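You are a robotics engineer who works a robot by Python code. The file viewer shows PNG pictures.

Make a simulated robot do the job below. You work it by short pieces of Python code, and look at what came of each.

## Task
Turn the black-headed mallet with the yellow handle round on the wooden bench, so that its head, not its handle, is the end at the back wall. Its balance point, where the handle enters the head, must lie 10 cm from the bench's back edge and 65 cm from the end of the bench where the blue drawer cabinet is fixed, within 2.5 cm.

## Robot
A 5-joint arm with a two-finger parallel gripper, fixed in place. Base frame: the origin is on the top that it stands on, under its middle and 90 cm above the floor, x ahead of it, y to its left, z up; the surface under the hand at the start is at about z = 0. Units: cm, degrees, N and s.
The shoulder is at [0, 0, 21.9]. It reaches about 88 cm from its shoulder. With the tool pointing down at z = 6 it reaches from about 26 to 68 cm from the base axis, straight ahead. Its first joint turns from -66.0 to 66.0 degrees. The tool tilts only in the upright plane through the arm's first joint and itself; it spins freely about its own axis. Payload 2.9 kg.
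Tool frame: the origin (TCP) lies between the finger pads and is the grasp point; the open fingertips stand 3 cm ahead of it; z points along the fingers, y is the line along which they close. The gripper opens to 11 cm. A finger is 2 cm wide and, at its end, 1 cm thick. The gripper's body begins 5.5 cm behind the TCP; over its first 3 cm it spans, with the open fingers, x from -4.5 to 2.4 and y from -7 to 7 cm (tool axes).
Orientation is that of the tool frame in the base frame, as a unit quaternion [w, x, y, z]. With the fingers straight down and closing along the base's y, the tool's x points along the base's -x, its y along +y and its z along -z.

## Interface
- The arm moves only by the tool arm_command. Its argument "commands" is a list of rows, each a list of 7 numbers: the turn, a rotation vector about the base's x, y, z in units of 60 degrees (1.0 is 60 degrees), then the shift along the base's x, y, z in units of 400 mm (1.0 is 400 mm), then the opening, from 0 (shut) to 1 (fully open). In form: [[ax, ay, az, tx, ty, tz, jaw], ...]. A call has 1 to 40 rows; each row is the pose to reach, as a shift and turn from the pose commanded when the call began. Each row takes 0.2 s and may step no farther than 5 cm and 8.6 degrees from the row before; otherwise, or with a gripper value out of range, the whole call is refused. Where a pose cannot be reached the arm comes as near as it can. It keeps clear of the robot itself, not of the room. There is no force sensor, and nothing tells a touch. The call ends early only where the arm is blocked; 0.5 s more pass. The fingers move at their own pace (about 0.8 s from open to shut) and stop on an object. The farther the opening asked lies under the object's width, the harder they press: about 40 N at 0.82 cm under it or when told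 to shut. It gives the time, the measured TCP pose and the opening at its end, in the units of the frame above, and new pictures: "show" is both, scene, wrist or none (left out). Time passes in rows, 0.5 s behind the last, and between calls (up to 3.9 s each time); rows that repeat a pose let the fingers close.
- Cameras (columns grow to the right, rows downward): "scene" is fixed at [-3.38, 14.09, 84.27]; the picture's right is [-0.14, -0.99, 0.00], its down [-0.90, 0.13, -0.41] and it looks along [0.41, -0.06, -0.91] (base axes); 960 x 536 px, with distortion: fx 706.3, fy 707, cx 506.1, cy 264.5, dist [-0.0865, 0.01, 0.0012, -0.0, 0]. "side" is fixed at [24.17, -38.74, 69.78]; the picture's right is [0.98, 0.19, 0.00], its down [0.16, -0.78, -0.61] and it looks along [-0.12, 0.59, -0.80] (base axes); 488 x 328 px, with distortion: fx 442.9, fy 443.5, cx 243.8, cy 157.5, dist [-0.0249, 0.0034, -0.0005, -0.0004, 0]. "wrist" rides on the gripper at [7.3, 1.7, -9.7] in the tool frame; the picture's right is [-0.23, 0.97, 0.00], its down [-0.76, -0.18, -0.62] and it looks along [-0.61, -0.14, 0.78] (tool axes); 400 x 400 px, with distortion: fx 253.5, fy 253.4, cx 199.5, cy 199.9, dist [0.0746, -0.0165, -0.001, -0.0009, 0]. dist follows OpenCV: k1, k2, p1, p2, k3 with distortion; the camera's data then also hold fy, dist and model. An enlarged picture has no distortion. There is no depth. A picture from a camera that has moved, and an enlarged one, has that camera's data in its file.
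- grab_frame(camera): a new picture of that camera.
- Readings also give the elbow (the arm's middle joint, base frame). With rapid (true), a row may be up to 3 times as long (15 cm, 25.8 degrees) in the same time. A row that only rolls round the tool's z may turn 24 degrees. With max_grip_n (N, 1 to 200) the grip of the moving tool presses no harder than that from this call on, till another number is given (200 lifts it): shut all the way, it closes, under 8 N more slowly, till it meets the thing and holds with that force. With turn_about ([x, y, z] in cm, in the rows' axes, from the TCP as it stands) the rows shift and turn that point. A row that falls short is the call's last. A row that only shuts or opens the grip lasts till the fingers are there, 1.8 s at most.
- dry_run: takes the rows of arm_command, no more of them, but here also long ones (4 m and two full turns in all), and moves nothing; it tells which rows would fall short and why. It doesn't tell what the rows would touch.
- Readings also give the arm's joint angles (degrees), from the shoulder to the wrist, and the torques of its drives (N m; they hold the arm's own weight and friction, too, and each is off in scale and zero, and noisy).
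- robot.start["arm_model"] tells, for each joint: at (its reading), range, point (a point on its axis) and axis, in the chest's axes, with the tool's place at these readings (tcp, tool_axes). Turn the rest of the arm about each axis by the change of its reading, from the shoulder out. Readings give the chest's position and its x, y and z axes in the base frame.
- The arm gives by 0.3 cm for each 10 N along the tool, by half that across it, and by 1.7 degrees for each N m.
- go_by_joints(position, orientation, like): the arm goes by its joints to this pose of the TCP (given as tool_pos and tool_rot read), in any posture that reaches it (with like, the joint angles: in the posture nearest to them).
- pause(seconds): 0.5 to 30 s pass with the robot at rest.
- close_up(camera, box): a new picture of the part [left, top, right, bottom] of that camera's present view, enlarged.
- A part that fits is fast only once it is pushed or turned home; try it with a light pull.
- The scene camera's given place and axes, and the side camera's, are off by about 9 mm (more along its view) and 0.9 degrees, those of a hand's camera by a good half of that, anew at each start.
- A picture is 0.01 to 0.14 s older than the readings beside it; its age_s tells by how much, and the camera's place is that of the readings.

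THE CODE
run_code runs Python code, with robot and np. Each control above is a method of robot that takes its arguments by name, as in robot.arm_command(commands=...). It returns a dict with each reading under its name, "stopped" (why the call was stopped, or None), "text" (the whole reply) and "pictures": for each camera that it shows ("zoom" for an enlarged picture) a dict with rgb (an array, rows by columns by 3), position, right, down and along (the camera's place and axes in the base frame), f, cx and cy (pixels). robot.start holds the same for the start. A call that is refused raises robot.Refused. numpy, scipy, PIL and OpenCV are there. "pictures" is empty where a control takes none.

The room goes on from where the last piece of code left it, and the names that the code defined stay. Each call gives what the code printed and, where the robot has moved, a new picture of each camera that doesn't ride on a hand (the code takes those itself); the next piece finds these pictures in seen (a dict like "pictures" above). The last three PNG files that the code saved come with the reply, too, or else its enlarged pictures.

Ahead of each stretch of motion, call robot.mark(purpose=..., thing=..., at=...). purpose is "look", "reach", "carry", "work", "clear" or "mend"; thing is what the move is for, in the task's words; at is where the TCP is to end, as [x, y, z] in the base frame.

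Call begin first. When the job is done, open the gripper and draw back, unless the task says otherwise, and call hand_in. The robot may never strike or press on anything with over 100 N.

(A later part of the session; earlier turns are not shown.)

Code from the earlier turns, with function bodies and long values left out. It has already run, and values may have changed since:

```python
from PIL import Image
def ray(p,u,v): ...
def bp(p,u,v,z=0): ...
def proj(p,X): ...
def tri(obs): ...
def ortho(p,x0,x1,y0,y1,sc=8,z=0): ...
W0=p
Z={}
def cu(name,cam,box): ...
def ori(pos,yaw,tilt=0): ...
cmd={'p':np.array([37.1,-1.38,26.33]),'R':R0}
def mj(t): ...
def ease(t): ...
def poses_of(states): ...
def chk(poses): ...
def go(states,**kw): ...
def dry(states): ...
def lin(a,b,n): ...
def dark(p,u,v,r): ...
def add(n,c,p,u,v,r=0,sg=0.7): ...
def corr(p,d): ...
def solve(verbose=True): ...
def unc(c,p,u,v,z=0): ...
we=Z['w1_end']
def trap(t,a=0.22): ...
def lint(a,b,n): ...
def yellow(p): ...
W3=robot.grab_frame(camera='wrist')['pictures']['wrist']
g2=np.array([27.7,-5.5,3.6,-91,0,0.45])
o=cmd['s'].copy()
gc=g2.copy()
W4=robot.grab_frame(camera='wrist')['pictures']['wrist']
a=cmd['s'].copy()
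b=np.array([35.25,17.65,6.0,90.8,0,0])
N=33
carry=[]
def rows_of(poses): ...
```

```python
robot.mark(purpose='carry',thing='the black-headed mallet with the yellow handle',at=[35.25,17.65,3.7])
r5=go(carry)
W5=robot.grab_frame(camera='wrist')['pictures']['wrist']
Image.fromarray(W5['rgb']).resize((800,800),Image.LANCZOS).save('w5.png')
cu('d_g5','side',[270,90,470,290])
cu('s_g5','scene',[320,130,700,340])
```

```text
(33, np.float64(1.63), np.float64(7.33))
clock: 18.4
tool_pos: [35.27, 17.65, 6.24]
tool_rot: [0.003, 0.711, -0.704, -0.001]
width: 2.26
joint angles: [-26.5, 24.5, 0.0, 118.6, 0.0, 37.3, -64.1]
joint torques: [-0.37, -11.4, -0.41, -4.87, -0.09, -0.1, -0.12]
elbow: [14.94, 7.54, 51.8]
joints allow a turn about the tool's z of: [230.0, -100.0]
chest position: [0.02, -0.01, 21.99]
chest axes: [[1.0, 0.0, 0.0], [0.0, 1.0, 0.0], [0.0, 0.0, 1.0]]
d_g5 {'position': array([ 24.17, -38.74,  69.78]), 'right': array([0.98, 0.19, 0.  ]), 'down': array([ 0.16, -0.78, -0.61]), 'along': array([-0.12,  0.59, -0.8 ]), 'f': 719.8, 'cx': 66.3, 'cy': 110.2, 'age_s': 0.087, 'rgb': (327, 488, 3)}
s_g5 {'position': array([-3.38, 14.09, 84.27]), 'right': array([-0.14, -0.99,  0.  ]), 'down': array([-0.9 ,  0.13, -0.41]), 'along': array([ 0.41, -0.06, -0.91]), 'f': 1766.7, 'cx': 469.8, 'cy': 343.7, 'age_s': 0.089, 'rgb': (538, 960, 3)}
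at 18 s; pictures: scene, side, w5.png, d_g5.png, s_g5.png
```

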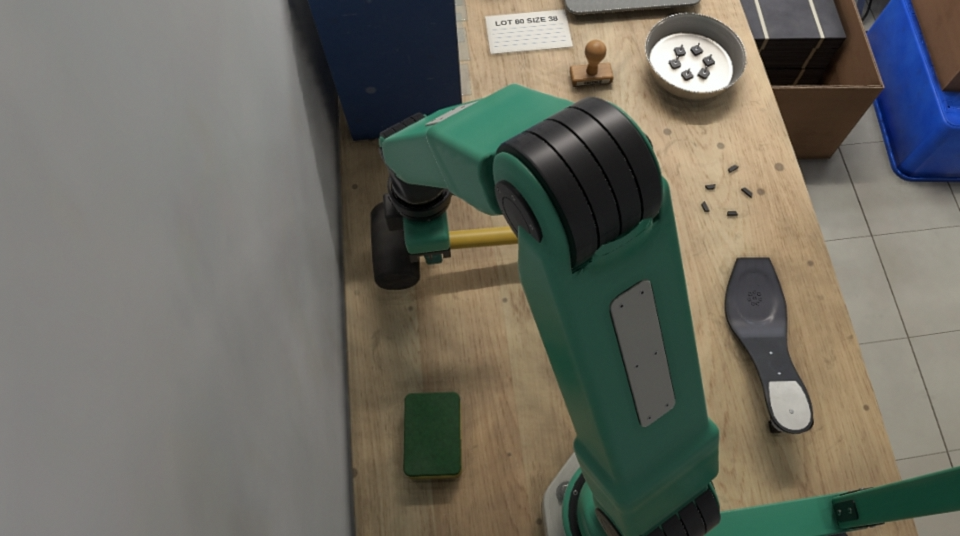

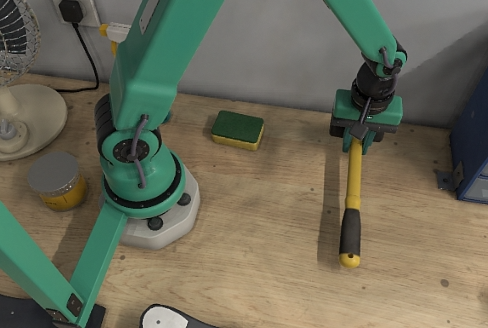

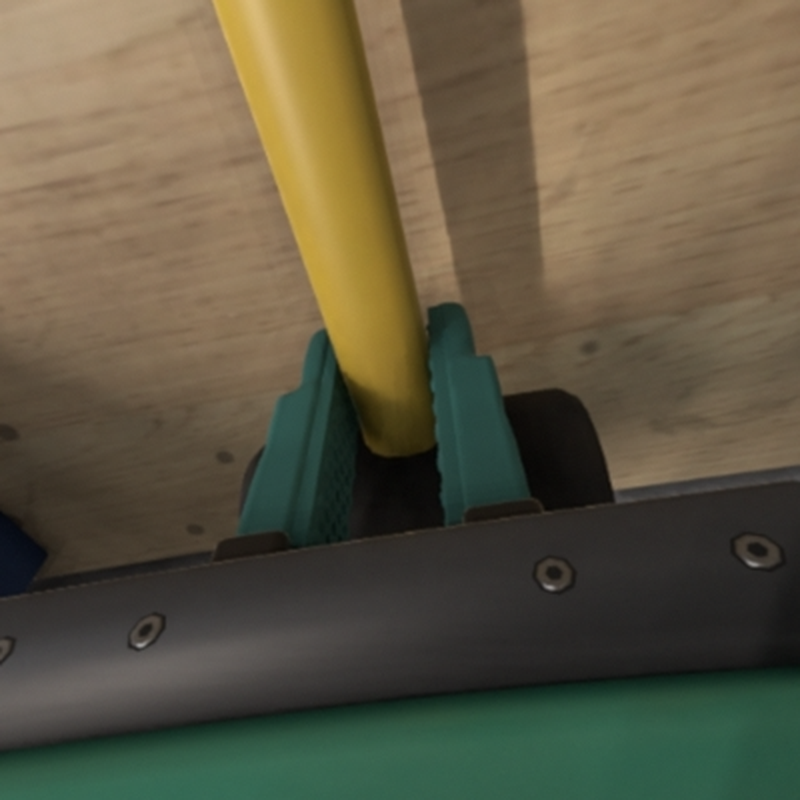

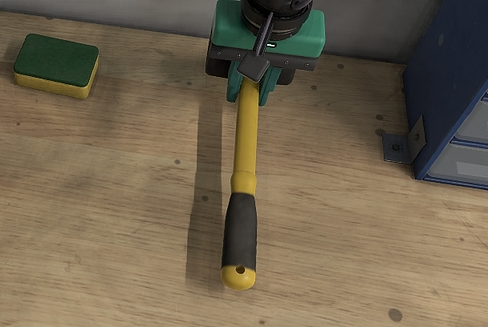

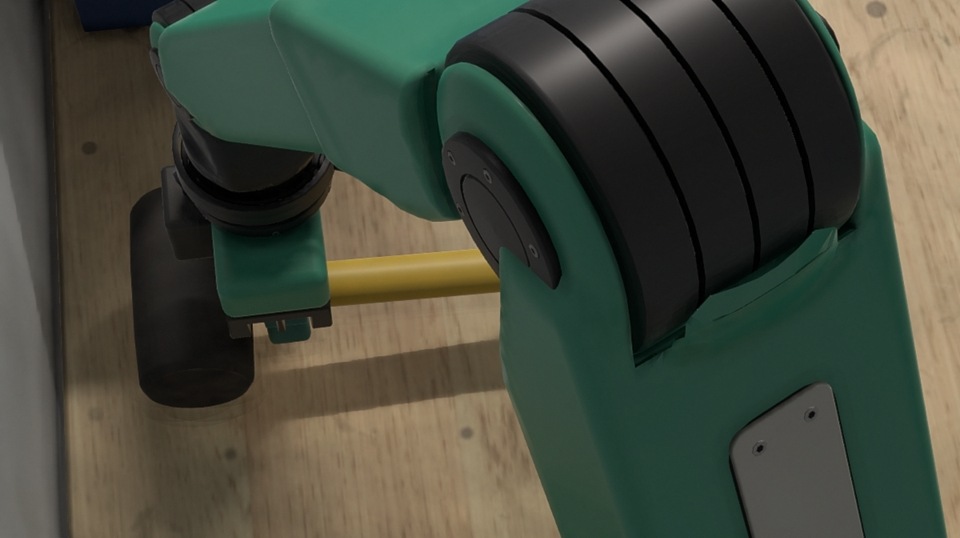

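```python
for n,u,v,r in [('E',225,456,5),('G',195,528,4),('J',589,346,6)]: add(n,'w',W5,u/2-0.25,v/2-0.25,r,0.6)
add('J','s',Z['s_g5'],230,453,8,1.2)
for n,u,v,r in [('C',719,139,8),('D',770,332,6)]: add(n,'w',W4,u/2-0.25,v/2-0.25,r,0.7)
for n,u,v,r in [('B',519,141,10),('C',686,354,6),('D',735,472,5)]: add(n,'w',W3,u/2-0.25,v/2-0.25,r,0.7)
for n,u,v,r in [('K',391,329,11),('L',518,361,11),('M',659,410,13)]: add(n,'s',Z['s_far'],u,v,r,1.0)
for n,u,v,r in [('K',254,372,4),('L',157,358,4),('M',37,330,6)]: add(n,'w',W0,u/2-0.25,v/2-0.25,r,0.5)
C,xs_,cov=solve()
for u,v in [(30,205),(240,191),(368,182)]: print('end',unc('w',we,u,v))
for u,v in [(329,200),(336,400)]: print('back s',unc('s',Z['s_back'],u,v))
c5=C('w',W5)
print('back w',bp(c5,640/2,487/2),bp(c5,790/2,467/2),bp(c5,100/2,568/2))
print('entry',bp(c5,401/2,442/2,2.77+6.24-3.81), 'top',bp(c5,399/2,457/2,2.77+1.0+6.24-3.81))
print('hole',bp(C('d',Z['d_g5']),240.5,269,2.32+2.43))
```

```text
off [[ 0.2   0.14 -0.61 -0.28  0.23 -1.02]
 [ 0.43 -0.16  0.09  0.24  0.22  0.35]
 [ 0.28 -0.42 -0.27  0.16 -0.    0.19]] z 0.011354295889016527
view [[ 0.03  0.01 -0.01 -0.01  0.02  0.01]
 [ 0.03  0.05 -0.01 -0.02  0.01  0.02]
 [-0.03 -0.12 -0.01  0.04 -0.01 -0.02]
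 [-0.04  0.02  0.01 -0.03 -0.01  0.02]
 [ 0.06  0.02 -0.01 -0.01  0.03  0.  ]
 [-0.02 -0.04  0.01  0.04 -0.03 -0.  ]]
rms 0.20313764743372875 []
{'A': [51.7, -5.14, 0.01], 'B': [31.97, 4.83, 0.01], 'C': [36.45, -2.48, 0.01], 'D': [38.6, -8.42, 0.01], 'E': [44.21, 23.46, 0.01], 'F': [51.96, 20.15, 0.01], 'G': [47.63, 27.68, 0.01], 'H': [51.79, -11.5, 0.01], 'I': [59.41, 4.84, 0.01], 'J': [28.78, 21.23, 0.01], 'K': [51.46, -17.49, 0.01], 'L': [48.26, -24.69, 0.01], 'M': [43.82, -32.24, 0.01], 'c1': [68.5, 6.34, 0.11], 'c2': [68.48, -6.4, 0.11], 'c3': [76.14, -6.44, 0.11], 'c4': [76.11, 6.32, 0.11]}
end (array([100.11, -35.24,   0.01]), array([0.42, 0.34, 0.1 ]))
end (array([100.23,  -5.  ,   0.01]), array([0.38, 0.22, 0.1 ]))
end (array([100.2 ,  12.59,   0.01]), array([0.36, 0.25, 0.1 ]))
back s (array([43.49, 29.4 ,  0.01]), array([0.1 , 0.12, 0.1 ]))
back s (array([32.48, 29.41,  0.01]), array([0.1 , 0.13, 0.09]))
back w [26.5 29.5  0. ] [20.43 29.49  0.  ] [53.66 29.5   0.  ]
entry [35.54 19.62  5.2 ] top [35.52 19.23  6.2 ]
hole [35.47 -5.45  4.75]
at 18 s; pictures: none, as the robot has not moved
```

```python
d=np.array([35.12,17.62,3.5,90.8,0,0])
robot.mark(purpose='carry',thing='the black-headed mallet with the yellow handle',at=list(d[:3]))
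r6=go(lin(cmd['s'],d,4))
W6=robot.grab_frame(camera='wrist')['pictures']['wrist']
Image.fromarray(W6['rgb']).resize((800,800),Image.LANCZOS).save('w6.png')
```

```text
(4, np.float64(0.89), 0)
clock: 19.5
tool_pos: [35.06, 17.67, 3.71]
tool_rot: [0.001, 0.711, -0.703, -0.001]
width: 2.26
joint angles: [-26.7, 27.6, 0.0, 119.4, 0.0, 33.2, -64.1]
joint torques: [-0.15, -10.68, -0.39, -3.87, -0.06, -0.29, -0.07]
elbow: [16.13, 8.25, 50.5]
joints allow a turn about the tool's z of: [230.0, -100.0]
chest position: [0.02, -0.01, 21.99]
chest axes: [[1.0, 0.0, 0.0], [0.0, 1.0, 0.0], [0.0, 0.0, 1.0]]
at 19 s; pictures: scene, side, w6.png
```

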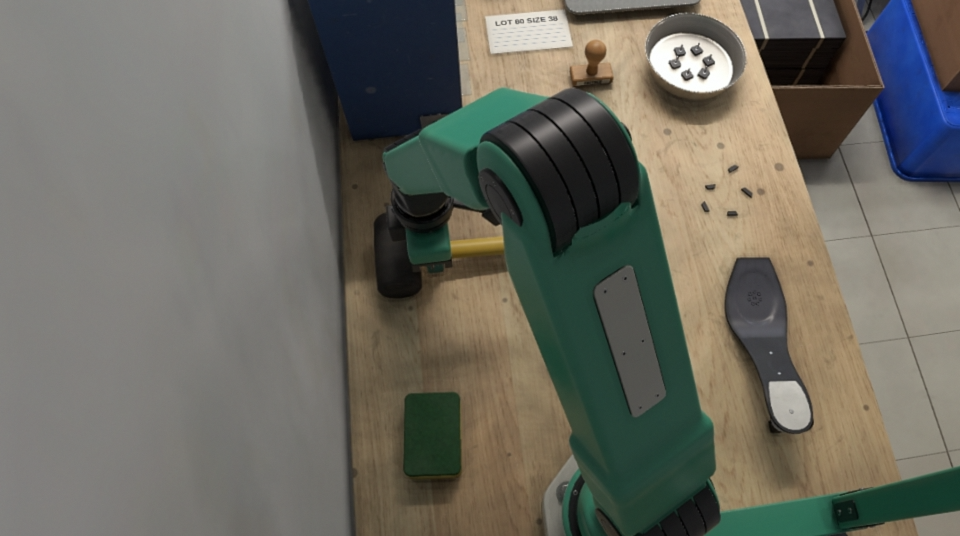

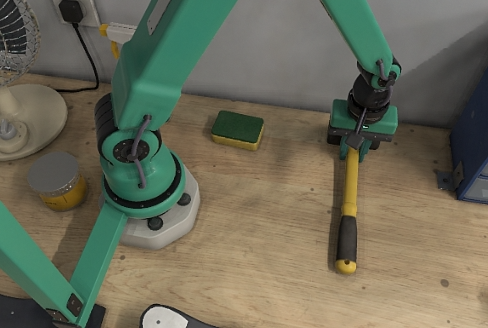

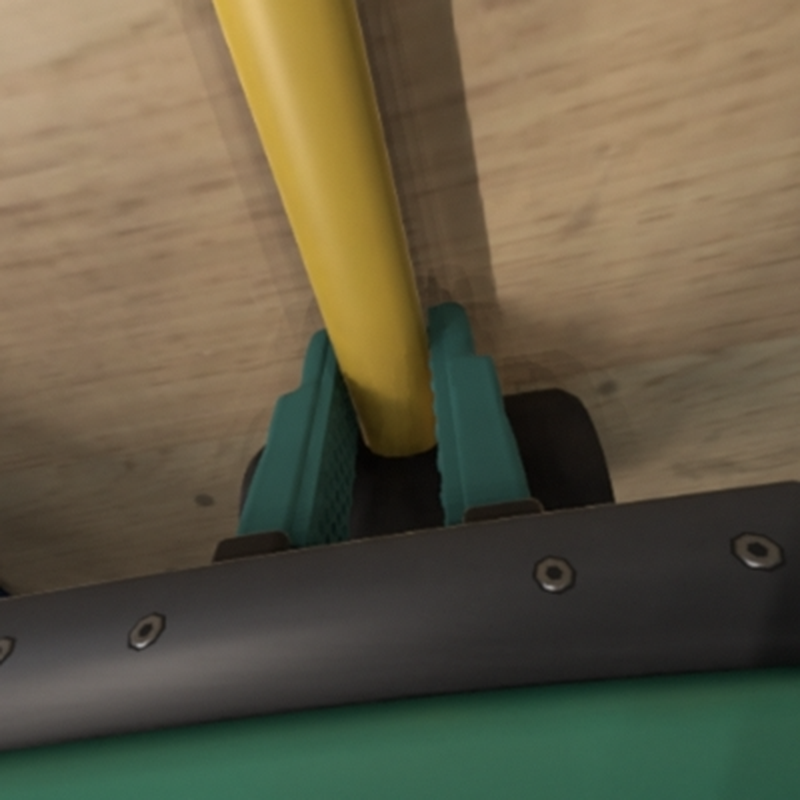

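```python
o=cmd['s'].copy();o[5]=0.5
e=np.array([35.1,3.0,24,90.8,0,1.0])
robot.mark(purpose='clear',thing='the black-headed mallet with the yellow handle',at=list(e[:3]))
st=[o];N=11
for i in range(1,N+1):
    t=i/N;q=o.copy()
    q[2]=o[2]+(e[2]-o[2])*ease(t)
    u=ease(np.clip((t-0.25)/0.75,0,1));q[:2]=o[:2]+(e[:2]-o[:2])*u;q[5]=0.5+0.5*u
    st.append(q)
r7=go(st)
cu('d_f','side',[270,90,470,290])
cu('s_f','scene',[320,130,700,340])
```

```text
(12, np.float64(3.92), 0)
clock: 22.7
tool_pos: [35.17, 3.04, 24.29]
tool_rot: [0.0, 0.712, -0.702, -0.001]
width: 10.82
joint angles: [-4.8, 0.2, 0.0, 114.3, 0.0, 65.5, -85.9]
joint torques: [-0.38, -7.02, -0.35, -5.36, -0.09, -0.08, -0.06]
elbow: [3.05, 0.26, 55.86]
joints allow a turn about the tool's z of: [250.0, -80.0]
chest position: [0.02, -0.01, 21.99]
chest axes: [[1.0, 0.0, 0.0], [0.0, 1.0, 0.0], [0.0, 0.0, 1.0]]
d_f {'position': array([ 24.17, -38.74,  69.78]), 'right': array([0.98, 0.19, 0.  ]), 'down': array([ 0.16, -0.78, -0.61]), 'along': array([-0.12,  0.59, -0.8 ]), 'f': 719.8, 'cx': 66.3, 'cy': 110.2, 'age_s': 0.051, 'rgb': (327, 488, 3)}
s_f {'position': array([-3.38, 14.09, 84.27]), 'right': array([-0.14, -0.99,  0.  ]), 'down': array([-0.9 ,  0.13, -0.41]), 'along': array([ 0.41, -0.06, -0.91]), 'f': 1766.7, 'cx': 469.8, 'cy': 343.7, 'age_s': 0.053, 'rgb': (538, 960, 3)}
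at 23 s; pictures: scene, side, d_f.png, s_f.png
```

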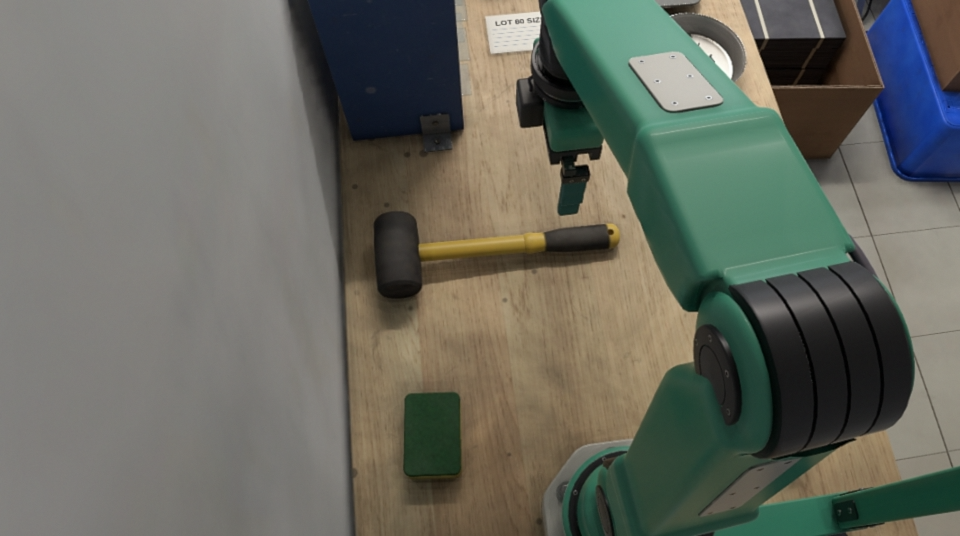

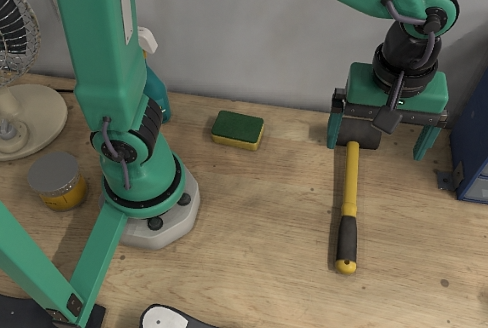

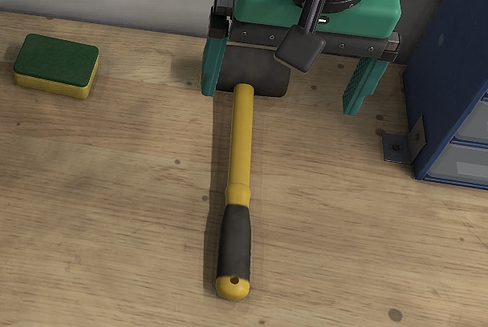

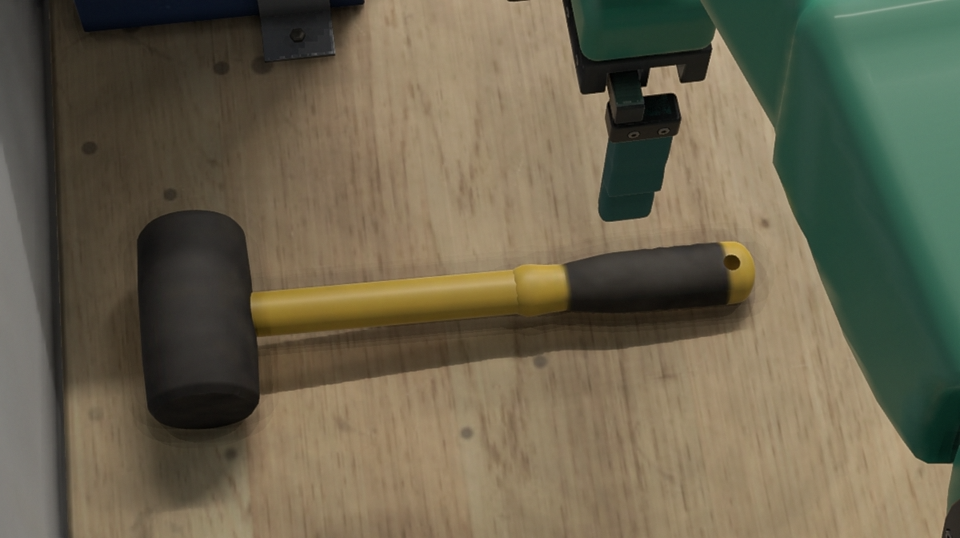

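```python
e1=bp(C('s',Z['s_f']),253,314,2.77);e2=bp(C('d',Z['d_f']),243,91,2.77);h=bp(C('s',Z['s_f']),732,262,2.32)
for e_ in (e1,e2): print(e_,'from back',29.45-e_[1],'from end',100.2-e_[0])
print('axis off square',np.degrees(np.arctan2(e1[0]-h[0],e1[1]-h[1])))
q=robot.grab_frame(camera='scene')['pictures']['scene']
print('change since',np.abs(q['rgb'][200:300,365:630].astype(float)-seen['scene']['rgb'][200:300,365:630]).mean())
Image.fromarray(q['rgb']).save('final.png')
```

```text
[35.16 19.31  2.77] from back 10.142207134862442 from end 65.04025675635218
[35.1  18.83  2.77] from back 10.624445600459442 from end 65.10026775648431
axis off square -0.4811811057335119
change since 0.7985911949685535
at 23 s; pictures: final.png
```

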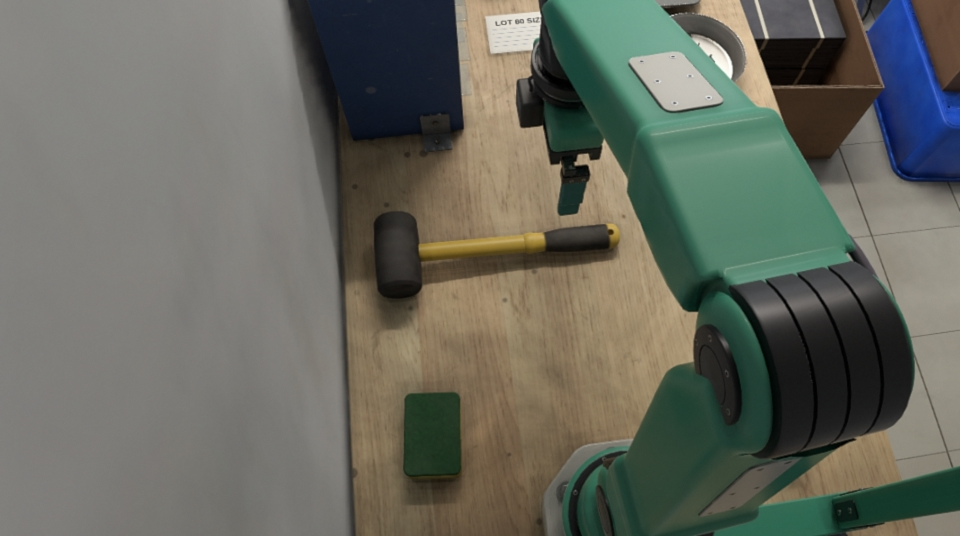

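Request:
hand_in()

```text
Handed in.
```

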